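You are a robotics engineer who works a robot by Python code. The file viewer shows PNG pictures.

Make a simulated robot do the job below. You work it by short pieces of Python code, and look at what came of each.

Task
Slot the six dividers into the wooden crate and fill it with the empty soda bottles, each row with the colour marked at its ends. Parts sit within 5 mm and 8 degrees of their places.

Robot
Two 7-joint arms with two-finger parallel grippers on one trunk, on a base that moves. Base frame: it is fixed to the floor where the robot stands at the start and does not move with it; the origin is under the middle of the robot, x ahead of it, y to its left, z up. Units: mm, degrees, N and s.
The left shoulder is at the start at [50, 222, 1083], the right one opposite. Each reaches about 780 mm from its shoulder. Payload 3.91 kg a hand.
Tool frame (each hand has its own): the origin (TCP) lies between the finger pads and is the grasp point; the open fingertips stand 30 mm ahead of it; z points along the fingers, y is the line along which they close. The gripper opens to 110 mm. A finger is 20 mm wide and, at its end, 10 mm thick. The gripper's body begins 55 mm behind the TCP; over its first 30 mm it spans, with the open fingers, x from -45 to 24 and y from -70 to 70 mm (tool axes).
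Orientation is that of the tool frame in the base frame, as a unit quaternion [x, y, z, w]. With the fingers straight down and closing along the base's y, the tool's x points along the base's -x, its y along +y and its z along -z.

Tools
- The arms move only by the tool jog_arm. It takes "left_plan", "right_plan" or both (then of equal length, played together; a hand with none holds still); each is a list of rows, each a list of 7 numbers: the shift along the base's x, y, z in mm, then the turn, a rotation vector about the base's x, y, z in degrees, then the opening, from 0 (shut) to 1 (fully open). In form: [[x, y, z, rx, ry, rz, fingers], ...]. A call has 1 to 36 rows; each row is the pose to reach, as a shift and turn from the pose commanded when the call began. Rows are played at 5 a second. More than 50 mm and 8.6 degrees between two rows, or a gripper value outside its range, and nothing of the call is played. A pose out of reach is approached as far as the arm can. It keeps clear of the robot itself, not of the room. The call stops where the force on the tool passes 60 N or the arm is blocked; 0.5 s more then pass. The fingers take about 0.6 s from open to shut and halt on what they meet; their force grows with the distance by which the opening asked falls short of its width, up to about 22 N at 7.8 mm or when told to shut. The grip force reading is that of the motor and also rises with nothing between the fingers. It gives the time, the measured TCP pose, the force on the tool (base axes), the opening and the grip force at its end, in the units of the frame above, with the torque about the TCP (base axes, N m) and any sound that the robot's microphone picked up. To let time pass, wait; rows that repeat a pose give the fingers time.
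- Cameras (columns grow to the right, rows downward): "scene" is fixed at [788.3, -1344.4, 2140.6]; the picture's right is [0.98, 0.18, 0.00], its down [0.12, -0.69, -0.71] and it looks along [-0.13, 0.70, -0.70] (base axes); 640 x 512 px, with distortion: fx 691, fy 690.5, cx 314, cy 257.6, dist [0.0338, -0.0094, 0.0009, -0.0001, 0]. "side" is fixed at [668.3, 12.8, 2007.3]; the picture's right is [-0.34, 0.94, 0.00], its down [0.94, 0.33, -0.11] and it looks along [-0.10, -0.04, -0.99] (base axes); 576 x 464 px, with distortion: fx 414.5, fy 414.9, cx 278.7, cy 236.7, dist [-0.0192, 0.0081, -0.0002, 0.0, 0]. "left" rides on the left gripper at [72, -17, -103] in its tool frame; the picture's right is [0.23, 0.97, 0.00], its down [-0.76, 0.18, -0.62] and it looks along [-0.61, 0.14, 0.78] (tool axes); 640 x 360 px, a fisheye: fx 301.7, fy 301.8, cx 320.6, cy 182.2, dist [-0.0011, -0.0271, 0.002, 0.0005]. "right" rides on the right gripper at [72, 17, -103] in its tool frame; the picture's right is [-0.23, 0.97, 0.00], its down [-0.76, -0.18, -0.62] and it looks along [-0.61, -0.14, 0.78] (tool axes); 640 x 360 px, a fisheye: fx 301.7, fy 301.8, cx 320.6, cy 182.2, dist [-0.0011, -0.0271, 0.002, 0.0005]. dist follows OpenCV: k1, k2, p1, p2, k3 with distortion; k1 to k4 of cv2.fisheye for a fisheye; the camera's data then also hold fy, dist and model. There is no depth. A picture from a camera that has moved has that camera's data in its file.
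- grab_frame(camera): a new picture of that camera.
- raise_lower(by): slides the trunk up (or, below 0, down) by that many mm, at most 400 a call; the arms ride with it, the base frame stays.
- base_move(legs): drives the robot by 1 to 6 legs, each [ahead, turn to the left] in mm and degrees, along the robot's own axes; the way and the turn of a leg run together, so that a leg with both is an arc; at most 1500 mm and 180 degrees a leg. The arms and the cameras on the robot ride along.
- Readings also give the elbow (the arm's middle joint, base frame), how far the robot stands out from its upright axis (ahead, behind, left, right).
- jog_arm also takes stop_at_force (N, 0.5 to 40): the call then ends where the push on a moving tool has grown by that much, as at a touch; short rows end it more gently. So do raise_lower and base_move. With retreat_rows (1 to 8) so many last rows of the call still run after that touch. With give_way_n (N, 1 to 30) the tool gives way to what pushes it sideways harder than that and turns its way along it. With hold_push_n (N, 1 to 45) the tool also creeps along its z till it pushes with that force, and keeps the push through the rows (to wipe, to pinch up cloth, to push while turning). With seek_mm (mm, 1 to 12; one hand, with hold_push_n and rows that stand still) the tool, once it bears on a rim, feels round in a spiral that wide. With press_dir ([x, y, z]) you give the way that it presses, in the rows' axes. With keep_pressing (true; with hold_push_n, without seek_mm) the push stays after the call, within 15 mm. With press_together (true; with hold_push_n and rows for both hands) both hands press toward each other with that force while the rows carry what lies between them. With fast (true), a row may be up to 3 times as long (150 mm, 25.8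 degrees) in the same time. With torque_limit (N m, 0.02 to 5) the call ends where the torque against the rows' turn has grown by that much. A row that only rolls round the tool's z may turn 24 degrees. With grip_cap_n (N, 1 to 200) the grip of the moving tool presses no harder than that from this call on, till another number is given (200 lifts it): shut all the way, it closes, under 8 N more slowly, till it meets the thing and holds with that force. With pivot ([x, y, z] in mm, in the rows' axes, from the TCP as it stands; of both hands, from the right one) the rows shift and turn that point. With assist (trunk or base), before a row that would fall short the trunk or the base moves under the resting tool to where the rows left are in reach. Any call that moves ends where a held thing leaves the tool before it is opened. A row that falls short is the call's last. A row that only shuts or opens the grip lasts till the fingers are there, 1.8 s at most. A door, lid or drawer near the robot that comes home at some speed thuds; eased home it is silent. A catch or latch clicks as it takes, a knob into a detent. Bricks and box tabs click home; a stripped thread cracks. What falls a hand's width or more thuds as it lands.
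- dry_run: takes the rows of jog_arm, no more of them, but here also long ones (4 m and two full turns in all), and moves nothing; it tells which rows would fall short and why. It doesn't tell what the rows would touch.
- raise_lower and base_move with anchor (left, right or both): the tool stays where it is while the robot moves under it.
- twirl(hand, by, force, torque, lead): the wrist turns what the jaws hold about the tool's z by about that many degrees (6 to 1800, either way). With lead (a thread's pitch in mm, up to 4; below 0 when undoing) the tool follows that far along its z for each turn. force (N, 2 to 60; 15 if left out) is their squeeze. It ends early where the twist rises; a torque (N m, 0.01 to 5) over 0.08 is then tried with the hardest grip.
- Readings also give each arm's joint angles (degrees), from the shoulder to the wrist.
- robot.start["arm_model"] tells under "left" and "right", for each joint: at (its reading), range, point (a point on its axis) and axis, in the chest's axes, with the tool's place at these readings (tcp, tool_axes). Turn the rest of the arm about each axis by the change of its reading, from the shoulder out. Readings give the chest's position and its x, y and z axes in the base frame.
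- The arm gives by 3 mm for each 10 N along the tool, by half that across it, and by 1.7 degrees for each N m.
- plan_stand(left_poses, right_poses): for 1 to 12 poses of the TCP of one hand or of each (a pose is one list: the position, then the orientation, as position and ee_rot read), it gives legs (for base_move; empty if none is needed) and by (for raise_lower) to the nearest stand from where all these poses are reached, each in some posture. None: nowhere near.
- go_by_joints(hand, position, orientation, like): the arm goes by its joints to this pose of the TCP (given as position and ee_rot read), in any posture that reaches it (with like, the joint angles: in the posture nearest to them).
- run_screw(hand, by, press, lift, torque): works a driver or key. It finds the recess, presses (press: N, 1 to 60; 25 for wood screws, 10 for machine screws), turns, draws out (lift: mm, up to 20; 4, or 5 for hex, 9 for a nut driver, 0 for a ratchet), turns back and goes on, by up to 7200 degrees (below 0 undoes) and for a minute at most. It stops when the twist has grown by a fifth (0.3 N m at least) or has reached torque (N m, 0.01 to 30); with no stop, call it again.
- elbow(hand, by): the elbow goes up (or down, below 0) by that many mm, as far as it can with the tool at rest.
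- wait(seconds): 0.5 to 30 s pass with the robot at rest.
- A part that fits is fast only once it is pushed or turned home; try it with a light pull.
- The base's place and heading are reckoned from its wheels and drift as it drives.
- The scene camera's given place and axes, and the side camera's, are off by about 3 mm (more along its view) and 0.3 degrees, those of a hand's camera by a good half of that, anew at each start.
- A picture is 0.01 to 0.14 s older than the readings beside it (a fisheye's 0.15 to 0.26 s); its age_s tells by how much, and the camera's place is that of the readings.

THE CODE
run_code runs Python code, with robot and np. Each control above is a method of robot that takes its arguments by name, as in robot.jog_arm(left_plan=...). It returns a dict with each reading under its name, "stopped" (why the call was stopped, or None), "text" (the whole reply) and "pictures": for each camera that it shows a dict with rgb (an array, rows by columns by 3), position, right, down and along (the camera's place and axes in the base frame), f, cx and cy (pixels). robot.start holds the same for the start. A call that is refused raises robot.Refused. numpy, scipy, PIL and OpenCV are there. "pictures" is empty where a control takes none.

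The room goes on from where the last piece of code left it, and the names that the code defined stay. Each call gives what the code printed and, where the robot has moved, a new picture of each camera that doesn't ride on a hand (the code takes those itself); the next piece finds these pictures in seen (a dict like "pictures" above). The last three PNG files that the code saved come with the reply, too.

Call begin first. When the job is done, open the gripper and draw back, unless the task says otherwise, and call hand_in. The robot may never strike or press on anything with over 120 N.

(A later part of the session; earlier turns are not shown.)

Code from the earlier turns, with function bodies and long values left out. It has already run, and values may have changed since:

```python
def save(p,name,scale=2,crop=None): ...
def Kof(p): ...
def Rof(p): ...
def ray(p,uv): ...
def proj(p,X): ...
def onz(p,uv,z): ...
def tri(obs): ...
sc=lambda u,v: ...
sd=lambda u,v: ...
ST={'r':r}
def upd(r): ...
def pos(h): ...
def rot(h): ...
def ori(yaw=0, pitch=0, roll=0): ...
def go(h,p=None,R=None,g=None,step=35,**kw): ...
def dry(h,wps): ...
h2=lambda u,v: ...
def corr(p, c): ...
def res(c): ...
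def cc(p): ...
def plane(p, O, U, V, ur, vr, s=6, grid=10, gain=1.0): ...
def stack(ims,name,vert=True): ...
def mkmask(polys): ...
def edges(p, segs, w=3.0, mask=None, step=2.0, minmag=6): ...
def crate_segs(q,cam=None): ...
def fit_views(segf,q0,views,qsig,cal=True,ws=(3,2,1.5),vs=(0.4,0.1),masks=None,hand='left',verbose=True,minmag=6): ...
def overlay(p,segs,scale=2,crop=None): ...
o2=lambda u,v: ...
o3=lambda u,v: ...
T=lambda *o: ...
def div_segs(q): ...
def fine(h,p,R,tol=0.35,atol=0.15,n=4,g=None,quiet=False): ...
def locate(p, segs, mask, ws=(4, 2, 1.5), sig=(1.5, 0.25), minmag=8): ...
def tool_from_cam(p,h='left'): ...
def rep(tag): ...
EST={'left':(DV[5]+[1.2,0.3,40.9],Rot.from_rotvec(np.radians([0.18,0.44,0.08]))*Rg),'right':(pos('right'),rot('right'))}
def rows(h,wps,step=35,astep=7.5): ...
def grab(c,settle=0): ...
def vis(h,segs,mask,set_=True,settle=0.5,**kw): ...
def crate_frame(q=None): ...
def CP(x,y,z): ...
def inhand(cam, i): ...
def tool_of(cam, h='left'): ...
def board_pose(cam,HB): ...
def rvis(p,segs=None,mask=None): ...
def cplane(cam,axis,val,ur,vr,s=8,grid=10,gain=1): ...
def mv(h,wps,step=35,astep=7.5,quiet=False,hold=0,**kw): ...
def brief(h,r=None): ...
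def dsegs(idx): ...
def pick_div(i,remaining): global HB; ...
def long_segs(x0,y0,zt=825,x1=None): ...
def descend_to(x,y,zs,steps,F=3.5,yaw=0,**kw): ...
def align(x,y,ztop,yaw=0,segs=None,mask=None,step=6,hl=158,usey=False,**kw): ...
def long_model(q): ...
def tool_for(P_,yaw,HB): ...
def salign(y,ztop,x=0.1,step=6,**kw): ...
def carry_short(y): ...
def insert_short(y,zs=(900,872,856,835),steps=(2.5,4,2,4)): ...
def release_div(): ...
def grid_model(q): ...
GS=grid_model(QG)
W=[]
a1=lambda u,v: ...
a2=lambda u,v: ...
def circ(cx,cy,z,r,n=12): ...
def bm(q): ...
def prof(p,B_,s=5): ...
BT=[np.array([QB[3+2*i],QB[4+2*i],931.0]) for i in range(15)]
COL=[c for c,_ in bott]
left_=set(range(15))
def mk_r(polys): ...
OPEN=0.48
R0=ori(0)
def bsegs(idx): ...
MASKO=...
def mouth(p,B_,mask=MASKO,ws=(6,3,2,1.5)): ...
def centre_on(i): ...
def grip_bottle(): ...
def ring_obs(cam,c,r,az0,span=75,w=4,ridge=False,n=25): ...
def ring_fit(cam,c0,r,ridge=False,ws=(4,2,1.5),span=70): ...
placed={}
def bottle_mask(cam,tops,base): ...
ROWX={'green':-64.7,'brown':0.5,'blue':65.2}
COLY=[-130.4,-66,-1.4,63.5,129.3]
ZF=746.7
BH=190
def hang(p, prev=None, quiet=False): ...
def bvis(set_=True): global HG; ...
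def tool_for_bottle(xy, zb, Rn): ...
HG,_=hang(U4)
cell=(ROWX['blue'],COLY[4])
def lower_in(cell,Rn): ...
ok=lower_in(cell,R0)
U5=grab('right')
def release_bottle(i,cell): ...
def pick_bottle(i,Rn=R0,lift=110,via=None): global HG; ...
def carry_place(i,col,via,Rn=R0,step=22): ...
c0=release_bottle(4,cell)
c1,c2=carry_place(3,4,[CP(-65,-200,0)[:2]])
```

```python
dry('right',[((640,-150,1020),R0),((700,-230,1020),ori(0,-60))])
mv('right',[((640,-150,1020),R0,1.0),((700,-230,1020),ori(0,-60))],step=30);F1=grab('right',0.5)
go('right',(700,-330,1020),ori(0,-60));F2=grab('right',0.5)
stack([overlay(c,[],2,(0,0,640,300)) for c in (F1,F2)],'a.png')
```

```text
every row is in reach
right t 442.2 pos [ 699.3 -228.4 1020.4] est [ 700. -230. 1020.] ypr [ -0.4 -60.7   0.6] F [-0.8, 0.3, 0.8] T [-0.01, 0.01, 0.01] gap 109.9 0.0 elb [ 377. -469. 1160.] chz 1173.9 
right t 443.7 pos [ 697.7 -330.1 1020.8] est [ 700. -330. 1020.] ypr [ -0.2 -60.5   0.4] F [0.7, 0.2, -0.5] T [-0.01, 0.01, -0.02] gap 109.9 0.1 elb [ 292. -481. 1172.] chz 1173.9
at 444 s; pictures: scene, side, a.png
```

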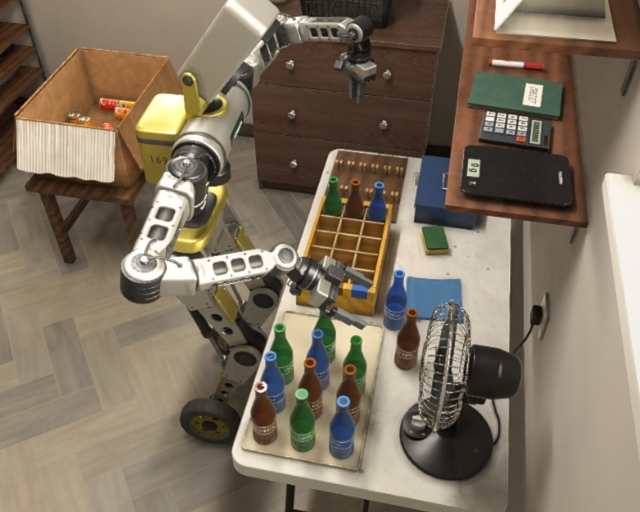

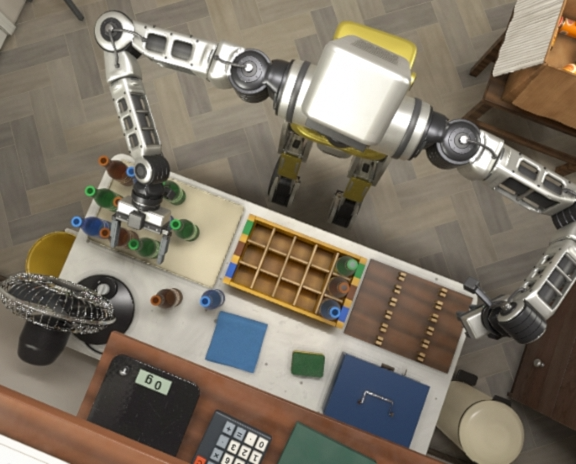

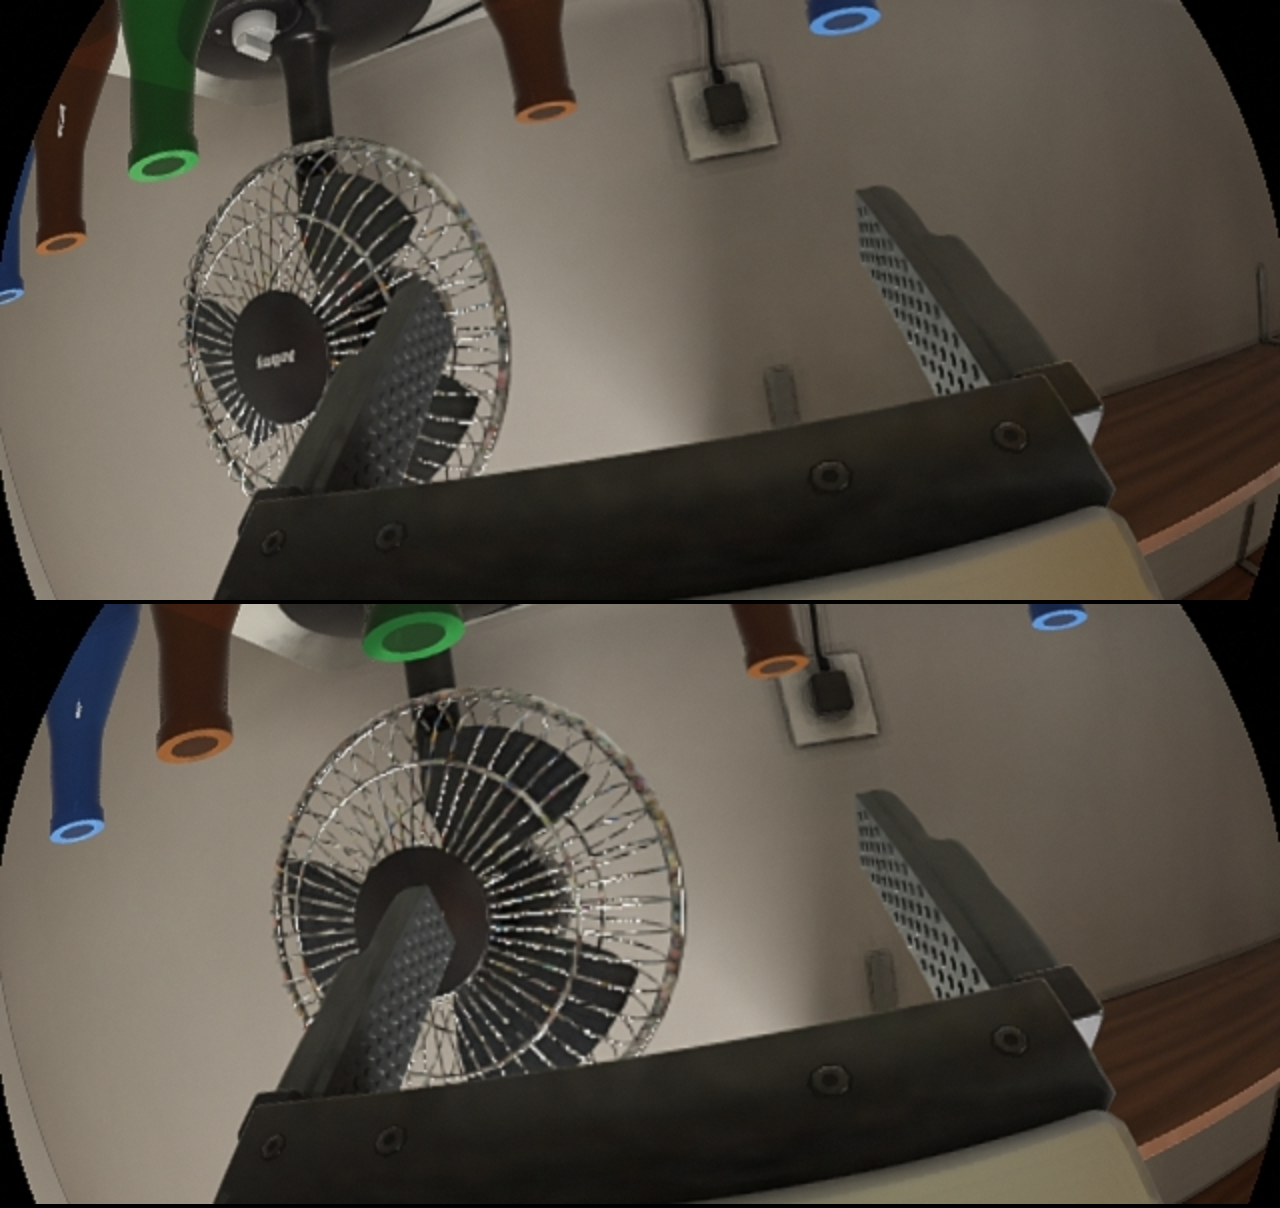

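```python
b1=lambda u,v:h2(u,v-604)
print('hub',T((F1,h2(280,357)),(F2,b1(422,920))))
print('rim +y',T((F1,h2(509,345)),(F2,b1(685,905))))
print('rim bottom',T((F1,h2(338,137)),(F2,b1(470,688))))
print('ring +y',T((F1,h2(390,295)),(F2,b1(574,860))))
print('b13',T((F1,h2(546,111)),(F2,b1(777,666)),(W[4],a1(620,935))),'b14',T((F1,h2(844,21)),(F2,b1(1059,619)),(W[4],a1(843,726))))
for p,uv in((F1,h2(1140,541)),(F1,h2(1275,467)),(F2,b1(1140,1144)),(F2,b1(1275,1064))):
    c=cc(p);d=ray(c,uv);print([ (c['position']+d*(x-c['position'][0])/d[0]).round() for x in (855,865)])
```

```text
hub (array([ 855.5, -459.4, 1002.6]), [0.5, 0.6])
rim +y (array([ 895.1, -328.9, 1026.1]), [1.6, 1.7])
rim bottom (array([ 921.4, -431.8,  865.8]), [1.0, 1.1])
ring +y (array([ 856.8, -374.4,  988.7]), [1.9, 2.1])
b13 (array([ 819.5, -265.7,  928.8]), [1.2, 1.5, 1.2]) b14 (array([ 779.1, -147. ,  928.9]), [1.0, 0.9, 1.5])
[array([ 855.,   33., 1214.]), array([ 865.,   42., 1222.])]
[array([ 855.,  203., 1211.]), array([ 865.,  218., 1219.])]
[array([ 855.,  -65., 1216.]), array([ 865.,  -56., 1224.])]
[array([ 855.,  105., 1208.]), array([ 865.,  120., 1215.])]
at 444 s; pictures: none, as the robot has not moved
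```

```python
BT[13]=np.array([820.5,-266.5,928.]);BT[14]=np.array([780,-146.7,928.])
mv('right',[((700,-250,1030),ori(0,-45)),((700,-180,1010),R0,OPEN)],step=30)
dry('right',[(BT[14]+[0,0,80],R0),(BT[14]+[0,0,-8],R0),((745,-200,945),R0),((745,-200,1034),R0)])
p=pick_bottle(14,lift=25,via=[(740,-160)])
mv('right',[((740,-205,EST['right'][0][2]),None),((735,-205,1034),None)],step=15)
p=grab('right',0.5);HG,c=hang(p)
c1,c2=carry_place(14,3,[CP(65,-170,0)[:2]])
stack([overlay(c,[],2,(0,0,640,250)) for c in (p,c1,c2)],'a.png')
```

```text
right t 446.6 pos [ 699.4 -181.2 1010.4] est [ 700. -180. 1010.] ypr [-0.1 -0.3  0.2] F [0.1, 0.5, -0.2] T [-0.02, -0.01, 0.02] gap 53.4 0.0 elb [ 495. -389. 1189.] chz 1172.1 
every row is in reach
 mouth [1.2 1.9 0. ] (98, np.float64(0.06)) tcp-bottle [-2.3 -3.2 45.7] est-bottle [ 0.  0. 45.]
 mouth [0.5 2.  0. ] (137, np.float64(0.11)) tcp-bottle [ 0.2  1.1 -8.1] est-bottle [ 0.  0. -8.]
 mouth [0.3 2.8 0. ] (138, np.float64(0.11)) tcp-bottle [ 0.5  0.  -8.2] est-bottle [ 0.  0. -8.]
right t 457.2 pos [ 782.7 -144.8  943. ] est [ 780.5 -146.7  944.8] ypr [-0.1 -0.1  0.1] F [-1.5, 0.3, -2.5] T [0.0, -0.03, -0.01] gap 27.0 21.1 elb [ 551. -318. 1166.] chz 1172.0 
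 hang top [ 0.5  0.9 -8. ] base [ -0.4   0.8 178. ] (25, np.float64(0.05))
right t 459.7 pos [ 735.1 -205.4 1035.2] est [ 735. -205. 1034.] ypr [-0.1  0.   0.1] F [0.3, 0.8, -2.5] T [0.0, 0.02, 0.0] gap 27.0 21.6 elb [ 505. -378. 1203.] chz 1172.0 
 hang top [ 0.5  0.9 -8. ] base [ -0.4   0.9 178. ] (25, np.float64(0.06))
 vis-est [1.9 0.7 0.4] vis-cam [1.6 0.8 0.4] (645, np.float64(0.05)) | base shift [0.3 0.1] (20, np.float64(0.21)) kept | base [ 66.2  64.3 856.5] top [  67.1   64.3 1042.5]
 vis-est [ 0.5  1.  -1.2] vis-cam [ 1.2 -0.1  0.2] (679, np.float64(0.05)) | base shift [0.3 0.1] (20, np.float64(0.12)) used | base [ 64.6  64.7 840.8] top [  65.8   64.5 1026.8]
 vis-est [-0.6 -0.1 -0.2] vis-cam [ 1.1 -1.1 -1. ] (673, np.float64(0.05)) | base shift [0. 0.] (20, np.float64(0.1)) used | base [ 65.1  63.9 840.8] top [  64.6   63.4 1026.8]
 vis-est [-1.  -0.   0.5] vis-cam [-0.7  0.1  0.6] (725, np.float64(0.06)) | base shift [0.2 0.1] (20, np.float64(0.26)) kept | base [ 64.5  63.9 819.5] top [  64.1   63.4 1005.5]
   z 815 F [-0.1, -0.1, -2.7] [-0.01, -0.02, -0.01]
 vis-est [ 0.1 -0.   0.1] vis-cam [ 0.7 -0.2 -0.8] (752, np.float64(0.07)) | base shift [-0.3  0.2] (19, np.float64(0.33)) kept | base [ 65.5  64.  779.1] top [ 65.3  63.5 965.1]
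   z 775 F [-0.3, -0.2, -3.7] [0.03, -0.01, 0.04]
   z 754 F [0.2, 0.2, -2.2] [-0.01, 0.0, 0.0]
right t 475.7 pos [692.1 111.7 929.3] est [692.1 111.3 929.3] ypr [-0.2 -0.  -0.3] F [0.0, 0.6, -2.1] T [0.01, 0.0, -0.02] gap 27.0 21.4 elb [ 578. -148. 1159.] chz 1171.8 STOP stopped in row 9 (right hand): the force on the tool changed by as much as was asked; the commanded pose now l
underside at 747.3
released 14 blue F before [-0.1, -0.3, -0.4] mouth off [ 0.8 -0.6  0. ] (92, np.float64(0.19)) crate fit [ 0.5  0.4 -0.1] (768, np.float64(0.06))
at 479 s; pictures: scene, side, a.png
```

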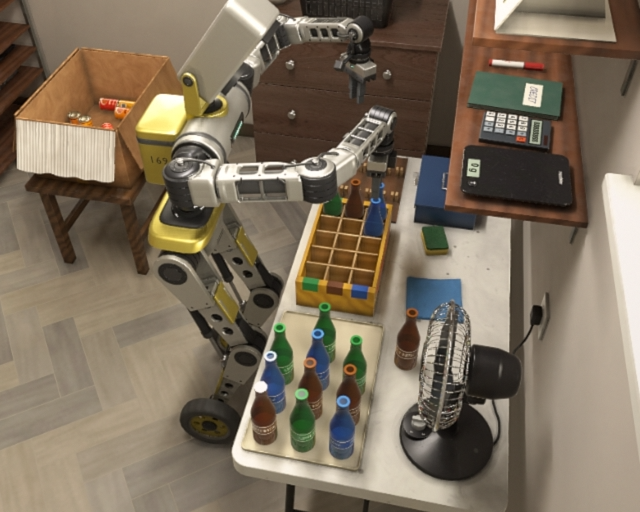

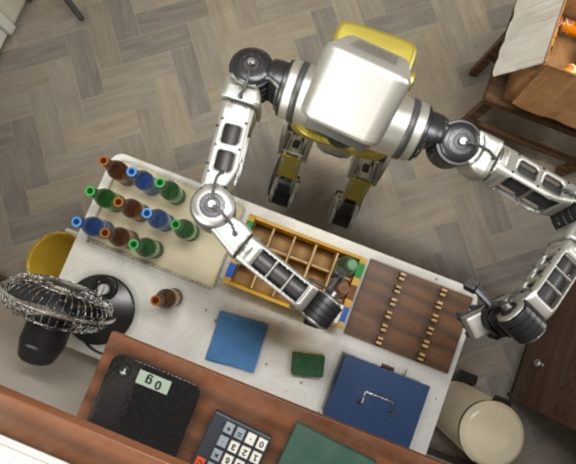

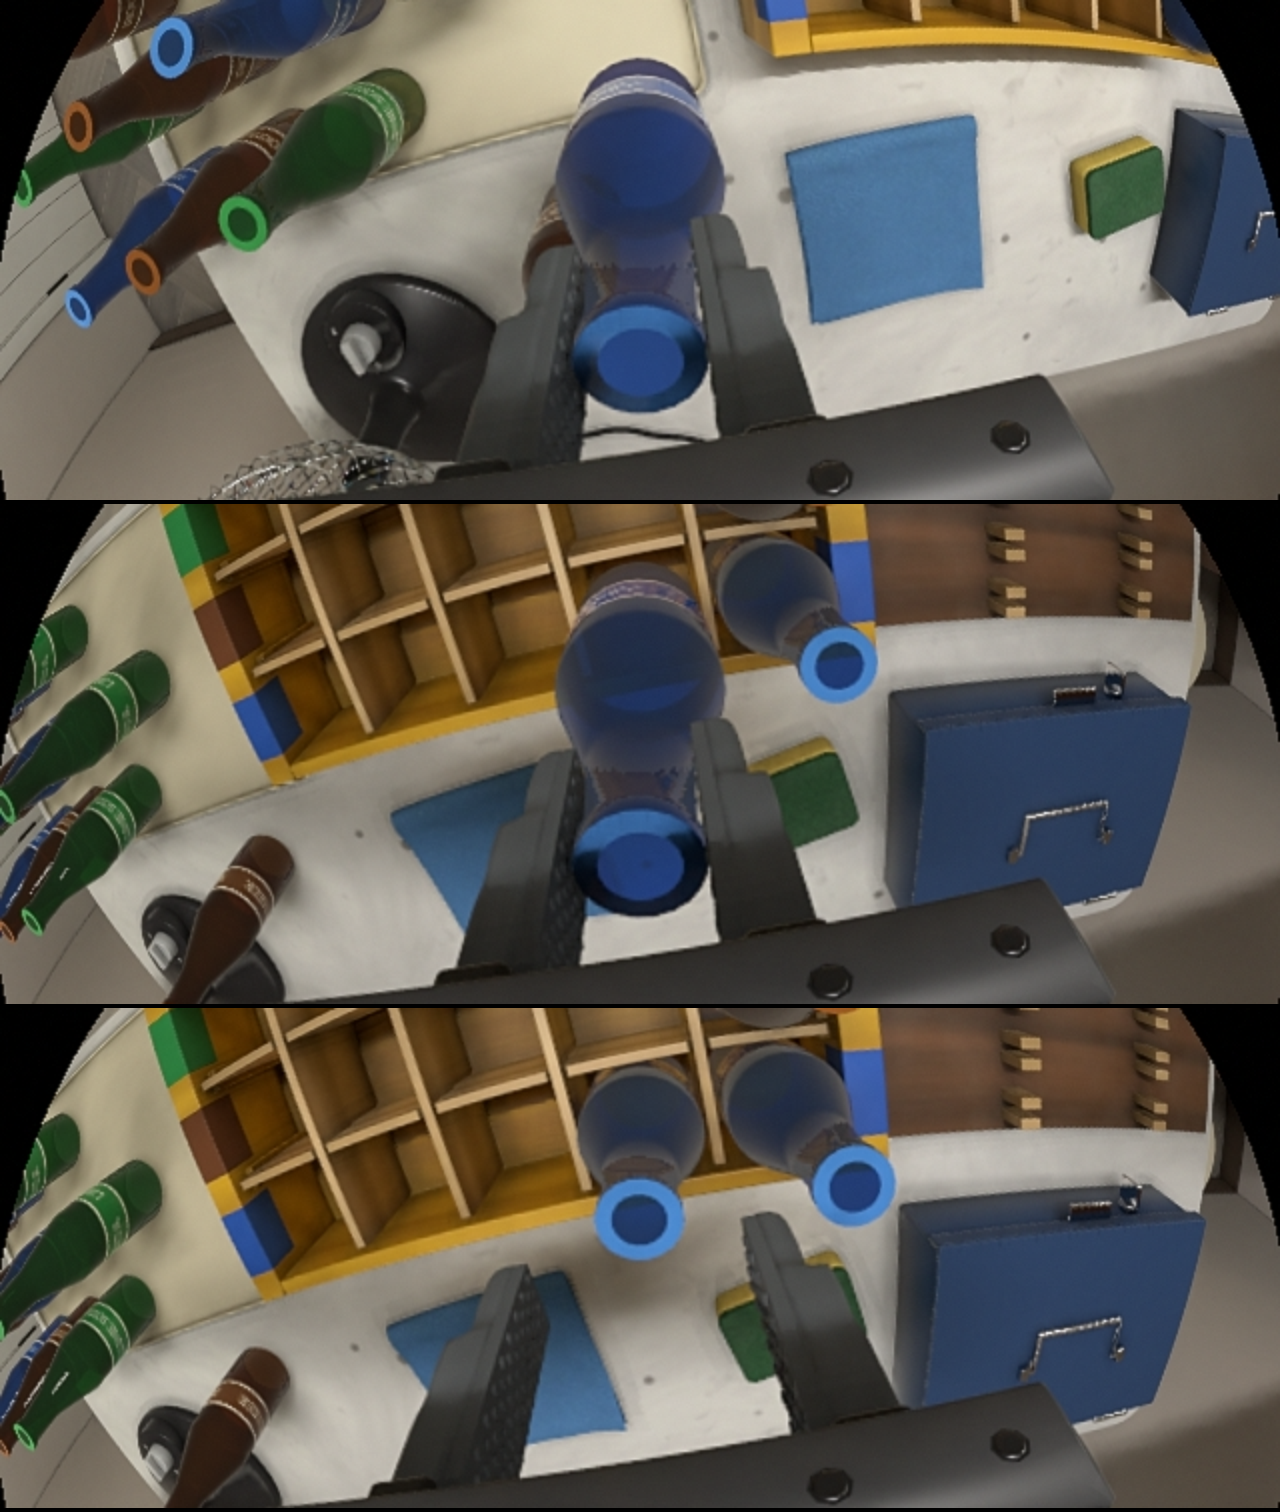

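```python
R30=ori(-30);fw=np.array([np.cos(np.radians(-30)),np.sin(np.radians(-30)),0])
BT[13]=np.array([821,-265.5,928.])
dry('right',[((720,-150,1005),R0),(BT[13]-fw*70+[0,0,70],R30),(BT[13]-fw*40+[0,0,30],R30),(BT[13]+[0,0,-8],R30)])
mv('right',[((720,-150,1005),R0),(BT[13]-fw*70+[0,0,70],R30),(BT[13]-fw*40+[0,0,30],R30,None,12)],step=30)
U=centre_on(13)
stack([overlay(U,bsegs([13]),2,(0,0,640,300))],'a.png')
```

```text
every row is in reach
right t 483.3 pos [ 787.1 -245.6  958.2] est [ 786.4 -245.5  958. ] ypr [-30.   -0.1  -0.2] F [-0.3, 0.3, -0.2] T [0.03, 0.04, -0.01] gap 52.5 0.1 elb [ 525. -359. 1172.] chz 1171.2 
 mouth [1.3 1.2 0. ] (62, np.float64(0.1)) tcp-bottle [-35.6  20.7  30.2] est-bottle [-34.6  20.   30. ]
at 484 s; pictures: scene, side, a.png
```

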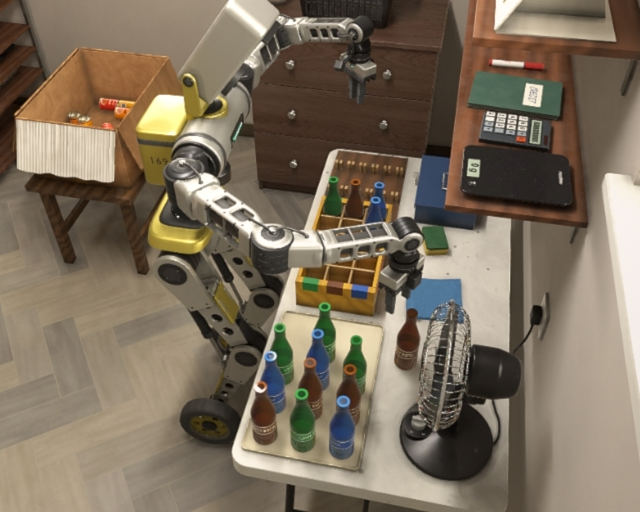

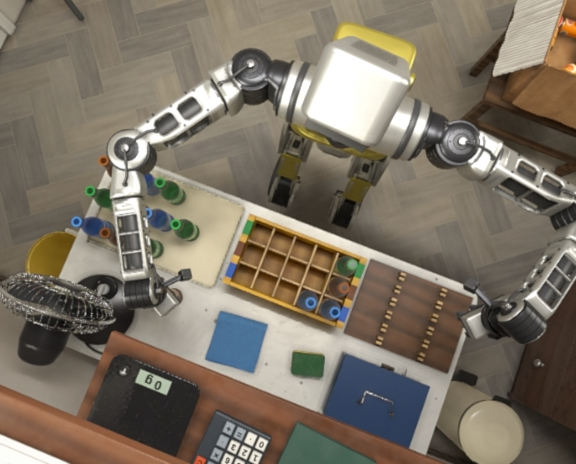

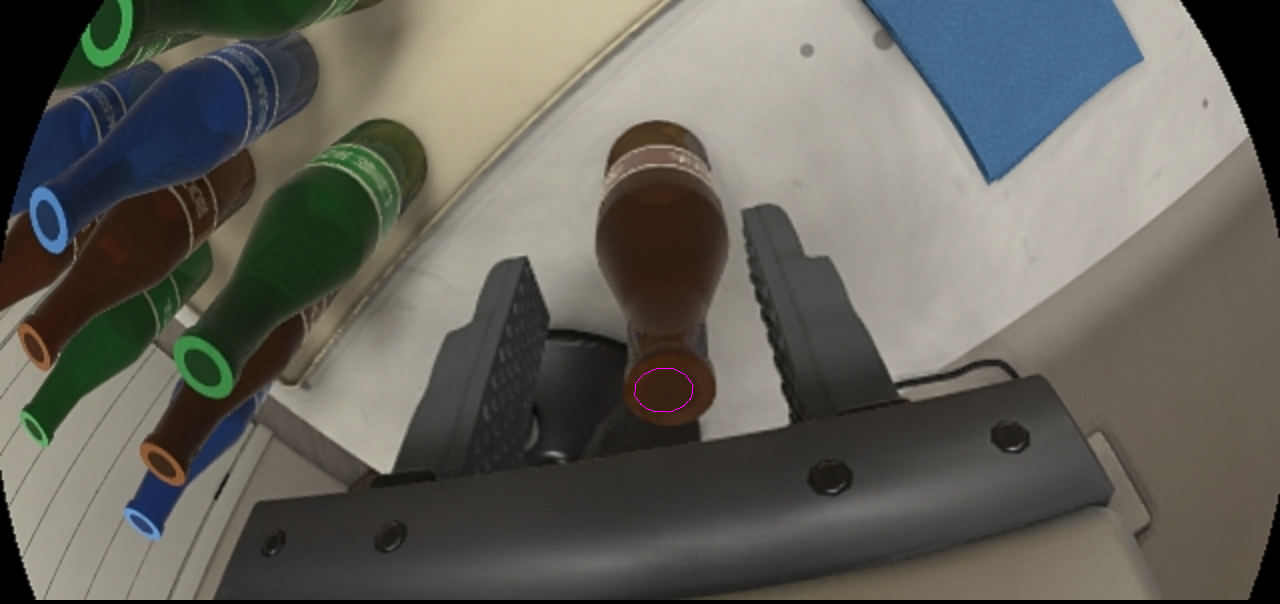

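```python
r=mv('right',[(BT[13]-fw*30+[0,0,0],R30),(BT[13]+[0,0,-8],R30)],step=8,stop_at_force=3)
assert not r['stopped']
centre_on(13)
if np.abs(EST['right'][0]-BT[13])[:2].max()>0.8:
    go('right',BT[13]+[0,0,-8],R30,hold=1,quiet=True);centre_on(13)
grip_bottle();brief('right')
go('right',EST['right'][0]+[0,0,22],None,step=4);left_.discard(13)
mv('right',[((735,-215,EST['right'][0][2]),None),((715,-210,1034),R0)],step=15,astep=5)
p=grab('right',0.5);HG,c=hang(p);assert c[0]>15 and c[1]<0.25
c1,c2=carry_place(13,3,[CP(0,-190,0)[:2]])
stack([overlay(c,[],2,(0,0,640,250)) for c in (p,c1,c2)],'a.png')
```

```text
right t 486.7 pos [ 822.6 -264.5  919.7] est [ 821.  -265.5  920. ] ypr [-30.    0.1  -0.3] F [-0.5, -0.2, 0.4] T [0.0, -0.03, 0.0] gap 52.5 0.0 elb [ 545. -327. 1150.] chz 1171.2 
 mouth [ 0.  -0.1  0. ] (113, np.float64(0.15)) tcp-bottle [-0.3  0.2 -8.1] est-bottle [ 0.  0. -8.]
right t 489.0 pos [ 822.4 -265.   920. ] est [ 820.7 -265.3  919.9] ypr [-30.   -0.1  -0.2] F [-0.1, -1.0, 0.0] T [0.0, -0.03, 0.02] gap 26.7 21.7 elb [ 545. -327. 1148.] chz 1171.2 
right t 490.6 pos [ 822.9 -263.8  943.6] est [ 820.7 -265.3  941.9] ypr [-30.    0.   -0.4] F [0.1, -0.4, -2.8] T [-0.01, -0.01, 0.0] gap 26.7 21.3 elb [ 543. -332. 1162.] chz 1171.2 
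right t 493.8 pos [ 716.5 -210.2 1032.1] est [ 715. -210. 1034.] ypr [0.  0.2 0. ] F [-0.3, -0.4, -3.7] T [-0.02, 0.01, -0.03] gap 26.7 21.7 elb [ 495. -393. 1197.] chz 1171.2 
 hang top [-0.2  1.  -8. ] base [ -1.4   1.  178. ] (25, np.float64(0.03))
 vis-est [2.4 0.4 0.4] vis-cam [1.1 0.4 0.8] (798, np.float64(0.07)) | base shift [0.1 0.1] (20, np.float64(0.12)) used | base [  3.2  64.4 856.4] top [   2.9   63.9 1042.4]
 vis-est [-1.  -0.4  0.2] vis-cam [-0.5 -1.3 -1.6] (803, np.float64(0.08)) | base shift [ 0.3 -0.2] (14, np.float64(0.21)) kept | base [ -1.6  63.1 842.2] top [  -0.4   63.1 1028.2]
 vis-est [ 0.3 -1.2 -0.6] vis-cam [ 0.8 -0.5  0.2] (805, np.float64(0.08)) | base shift [ 0.3 -0.2] (15, np.float64(0.17)) used | base [  0.8  62.4 840.4] top [   0.8   62.2 1026.4]
 vis-est [0.1 0.2 0.6] vis-cam [0.4 0.5 0.7] (805, np.float64(0.08)) | base shift [ 0.3 -0.3] (15, np.float64(0.24)) kept | base [  0.6  63.9 840.6] top [   0.6   63.7 1026.5]
 vis-est [ 0.2  0.1 -0.8] vis-cam [ 0.8 -0.8 -0.9] (852, np.float64(0.09)) | base shift [1.3 1.8] (16, np.float64(0.39)) kept | base [  0.7  63.8 818.2] top [   0.7   63.6 1004.1]
   z 815 F [0.0, -0.7, -3.0] [-0.02, -0.01, 0.01]
 vis-est [-0.4  0.4 -1.4] vis-cam [ 1.1 -0.9 -0.1] (876, np.float64(0.1)) | base shift [-0.8  0.4] (18, np.float64(0.37)) kept | base [ -0.   63.9 777.6] top [  0.1  63.9 963.6]
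   z 775 F [0.5, 0.9, -2.6] [-0.03, 0.01, 0.02]
   z 754 F [0.9, 0.7, -2.8] [0.01, -0.02, 0.03]
right t 510.7 pos [627.3 113.  930.1] est [626.7 112.7 930.1] ypr [-0.1  0.1  0.1] F [-0.4, 0.2, -2.4] T [-0.03, -0.01, 0.0] gap 26.7 21.9 elb [ 581. -169. 1164.] chz 1170.2 STOP stopped in row 8 (right hand): the force on the tool changed by as much as was asked; the commanded pose now l
underside at 748.1
released 13 brown F before [-0.5, -1.2, -0.5] mouth off [ 0.8 -0.6  0. ] (90, np.float64(0.17)) crate fit [-0.7 -0.3  0.7] (935, np.float64(0.08))
at 514 s; pictures: scene, side, a.png
```

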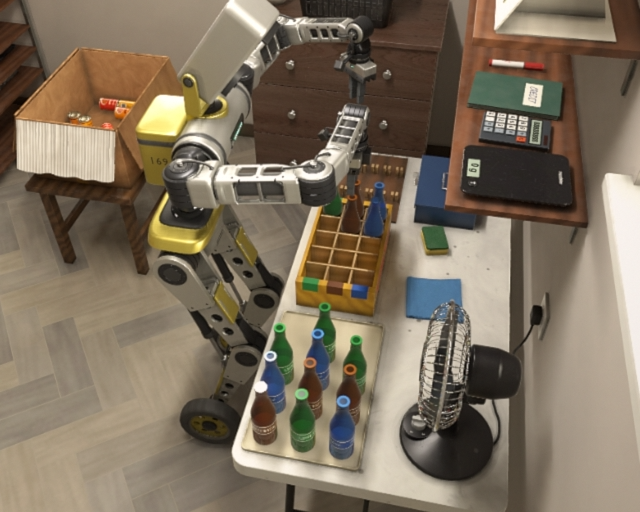

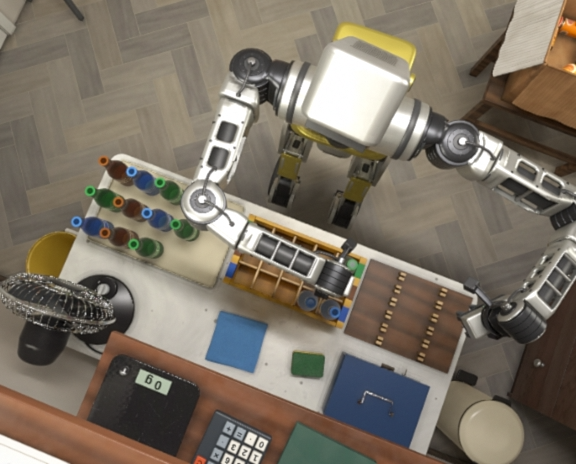

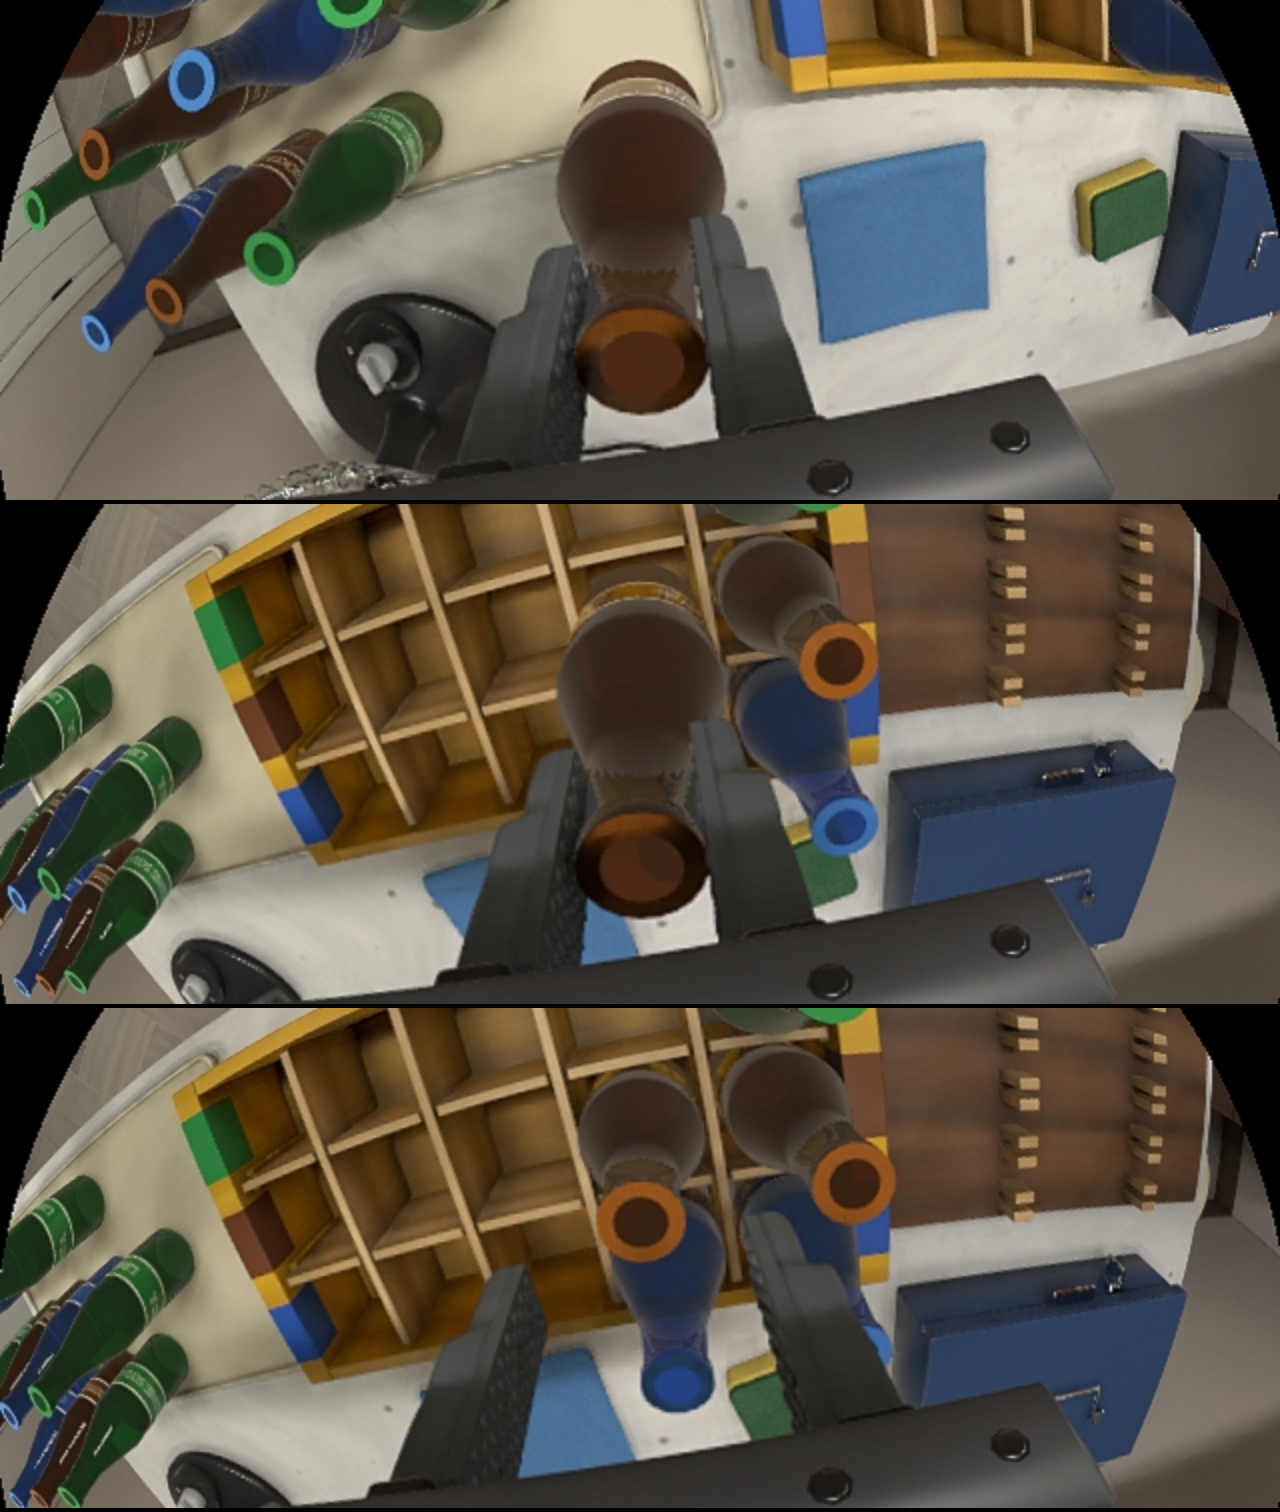

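```python
def path_clear(pts):
    pts=np.array(pts);d=1e9
    others=[BT[i][:2] for i in left_]+[t[:2] for t in placed.values()]
    for a,b in zip(pts[:-1],pts[1:]):
        for t in np.linspace(0,1,40):
            q=a+(b-a)*t;d=min([d]+[np.linalg.norm(q-o) for o in others])
    return d
import io,contextlib
def do(i,col):
    x=ROWX[COL[i]]
    via=[np.array([BT[i][0]+(-240-BT[i][1])*0.025,-260.]),CP(x,-215,0)[:2]] if BT[i][1]<-330 else [CP(x,-215,0)[:2]]
    left_.discard(i);d=path_clear([BT[i][:2]]+via+[CP(x,COLY[col],0)[:2]]);left_.add(i)
    print('bottle',i,COL[i],'col',col,'path clearance',round(d,1));assert d>62
    buf=io.StringIO()
    try:
        with contextlib.redirect_stdout(buf):
            p=pick_bottle(i);c1,c2=carry_place(i,col,via)
    except Exception:
        print(buf.getvalue());raise
    for l in buf.getvalue().split('\n'):
        if any(k in l for k in('hang','   z','underside','released','EST','>>')): print(l)
    print('elbow',ST['r']['right_elbow'],'chest',ST['r']['chest position'])
    return c2
cs=[do(8,3),do(7,2)]
stack([overlay(c,[],2,(0,0,640,250)) for c in cs],'a.png')
```

```text
bottle 8 green col 3 path clearance 65.2
 hang top [ 0.5  1.  -8. ] base [ -0.1   0.1 178. ] (25, np.float64(0.06))
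   z 815 F [1.2, -0.6, -2.4] [-0.01, -0.02, 0.01]
   z 775 F [-0.7, 0.2, -3.6] [-0.02, 0.02, -0.01]
   z 754 F [-0.2, -0.2, -2.7] [-0.03, 0.0, -0.02]
right t 541.4 pos [561.5 113.4 929.8] est [562.2 114.4 929.8] ypr [0.  0.1 0.5] F [0.1, 0.4, -2.3] T [0.01, 0.01, 0.01] gap 27.3 21.6 elb [ 582. -170. 1177.] chz 1172.8 STOP stopped in row 10 (right hand): the force on the tool changed by as much as was asked; the commanded pose now 
underside at 747.8
released 8 green F before [-1.4, -0.8, 2.6] mouth off [-0.9 -0.3  0. ] (94, np.float64(0.21)) crate fit [ 2.2 -0.4 -0.2] (805, np.float64(0.1))
elbow [577.2, -174.8, 1211.0] chest [232.7, 40.1, 1172.8]
bottle 7 blue col 2 path clearance 64.9
 hang top [-0.3  0.9 -8.1] base [ -1.1   0.5 178. ] (25, np.float64(0.04))
   z 815 F [-0.3, 0.5, -3.1] [0.0, 0.01, 0.01]
   z 775 F [-0.1, 0.1, -3.0] [-0.02, -0.01, 0.02]
   z 754 F [0.3, 0.1, -2.6] [-0.03, 0.03, 0.01]
right t 573.4 pos [691.3  47.6 928.5] est [689.7  46.4 928.5] ypr [0.  0.1 0.1] F [0.8, -0.1, -2.3] T [0.02, 0.0, -0.02] gap 27.2 21.4 elb [ 581. -216. 1155.] chz 1177.5 STOP stopped in row 10 (right hand): the force on the tool changed by as much as was asked; the commanded pose now 
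underside at 746.5
released 7 blue F before [0.4, 0.3, 3.1] mouth off [1.3 0.2 0. ] (92, np.float64(0.18)) crate fit [-0.2 -0.4  0.1] (565, np.float64(0.07))
elbow [578.5, -220.3, 1191.5] chest [232.2, 39.7, 1177.6]
at 578 s; pictures: scene, side, a.png
```

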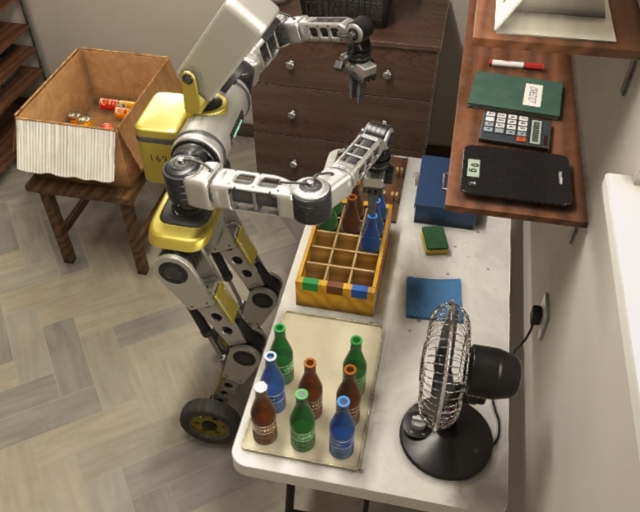

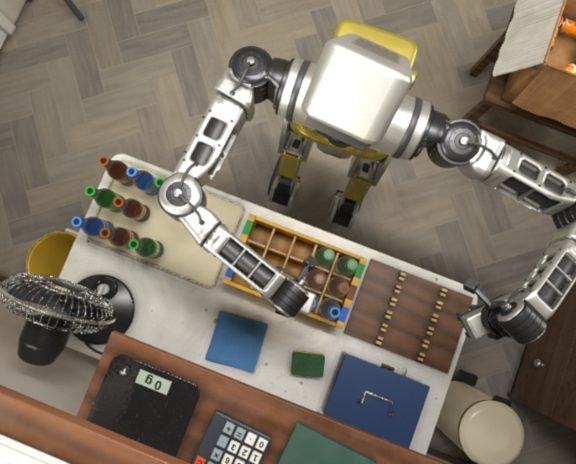

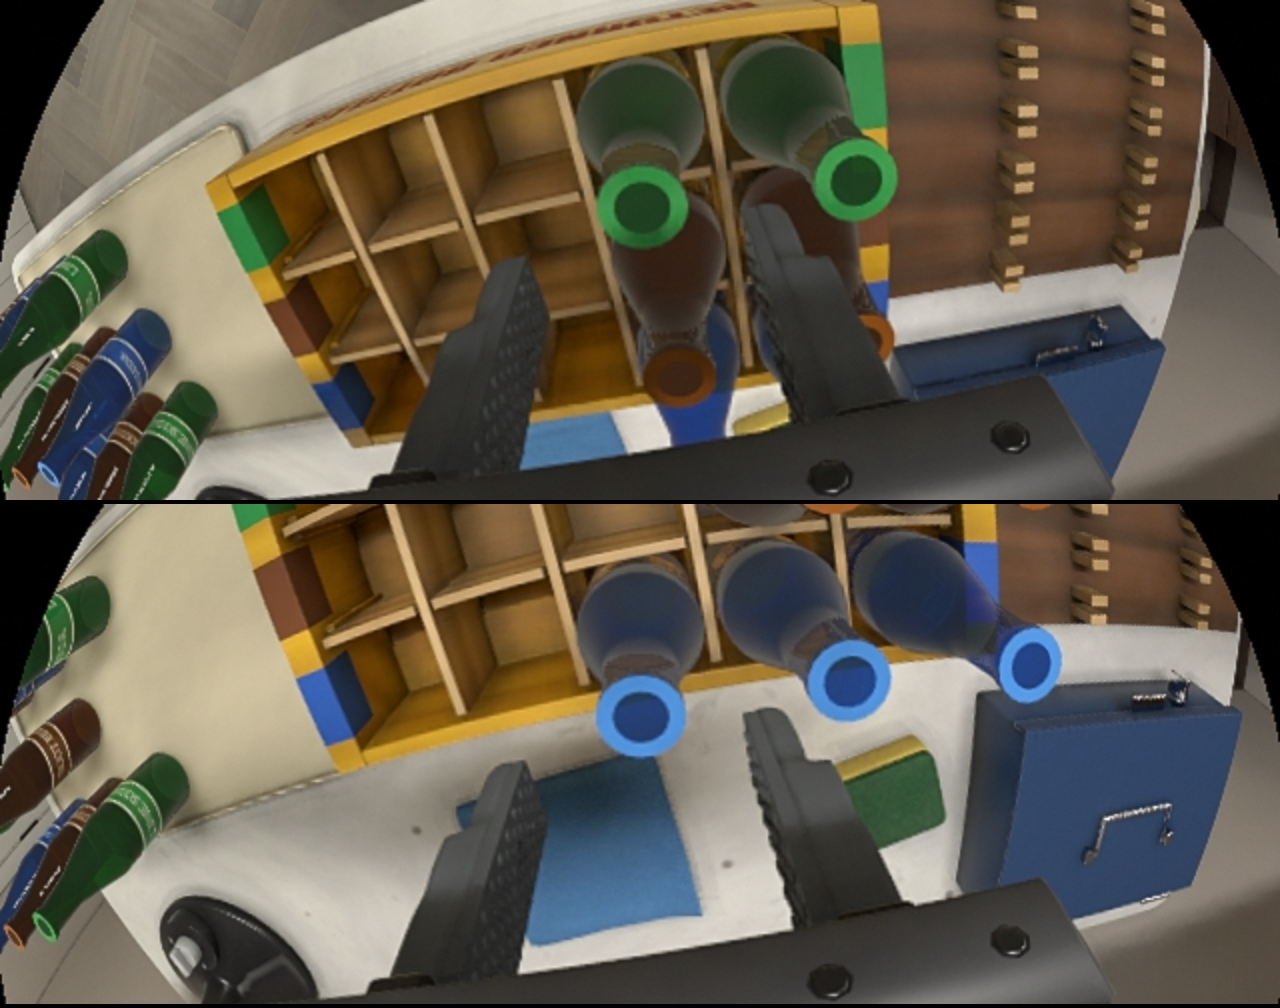

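```python
for i in (6,2,1,0,5,10):
    print(i,end=' ');dry('right',[(np.r_[BT[i][:2],1005],R0),(BT[i]+[0,0,-8],R0),(BT[i]+[0,0,103],R0)])
cs=[do(6,2),do(2,2)]
stack([overlay(c,[],2,(0,0,640,250)) for c in cs],'a.png')
```

```text
6 every row is in reach
2 every row is in reach
1 every row is in reach
0 right hand would fall short: row 12, 13, 14, 15, 16, 17, 18 (row 12: joint 7 at its end (1 is at the shoulder); short by 24.0 mm and 0.0 degrees; another posture of the arm reaches the last pose; with assist the robot looks for a place from which the rows are in reach)
5 right hand would fall short: row 11, 12, 13, 14, 15, 16, 17 (row 11: joint 7 at its end (1 is at the shoulder); short by 26.0 mm and 0.0 degrees; another posture of the arm reaches the last pose; with assist the robot looks for a place from which the rows are in reach)
10 right hand would fall short: row 10, 11, 12, 13, 14, 15, 16, 17 (row 10: joint 7 at its end (1 is at the shoulder); short by 4.0 mm and 0.0 degrees; another posture of the arm reaches the last pose; with assist the robot looks for a place from which the rows are in reach)
bottle 6 brown col 2 path clearance 64.7
 hang top [ 0.7  0.7 -8.1] base [ -0.5   1.1 178. ] (25, np.float64(0.06))
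   z 815 F [-0.5, -0.8, -3.2] [0.02, -0.04, 0.0]
   z 775 F [-0.6, 0.2, -2.8] [0.01, -0.01, 0.01]
   z 754 F [-0.7, -1.0, -3.8] [-0.01, 0.02, 0.0]
right t 607.1 pos [625.2  48.  928.9] est [626.   48.1 928.9] ypr [0.2 0.1 0. ] F [0.1, -0.3, -2.3] T [-0.02, -0.01, -0.01] gap 26.9 21.8 elb [ 576. -235. 1141.] chz 1181.4 STOP stopped in row 10 (right hand): the force on the tool changed by as much as was asked; the commanded pose now 
underside at 746.9
released 6 brown F before [-0.3, -0.3, -0.3] mouth off [-0.3 -1.5  0. ] (87, np.float64(0.17)) crate fit [ 0.6 -0.8  0.4] (719, np.float64(0.09))
elbow [573.6, -234.7, 1173.4] chest [232.4, 39.4, 1181.4]
bottle 2 green col 2 path clearance 64.9
 hang top [ 0.7  0.8 -8. ] base [ -0.7   0.8 178. ] (25, np.float64(0.05))
   z 815 F [0.4, -0.1, -2.8] [0.03, 0.01, 0.01]
   z 775 F [0.2, -0.4, -2.4] [0.0, -0.03, -0.01]
   z 754 F [-0.6, -0.5, -2.8] [-0.01, 0.0, 0.01]
right t 638.7 pos [560.4  50.8 928.6] est [560.8  49.6 928.6] ypr [ 0.1 -0.   0.3] F [-0.1, -0.4, -2.5] T [-0.02, -0.01, 0.02] gap 27.1 22.1 elb [ 570. -238. 1117.] chz 1180.1 STOP stopped in row 10 (right hand): the force on the tool changed by as much as was asked; the commanded pose now 
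underside at 746.6
released 2 green F before [0.7, -0.3, 0.3] mouth off [0.1 0.3 0. ] (88, np.float64(0.18)) crate fit [ 0.9 -0.8  0.2] (586, np.float64(0.12))
elbow [578.6, -238.1, 1156.1] chest [232.5, 40.0, 1180.1]
at 642 s; pictures: scene, side, a.png
```

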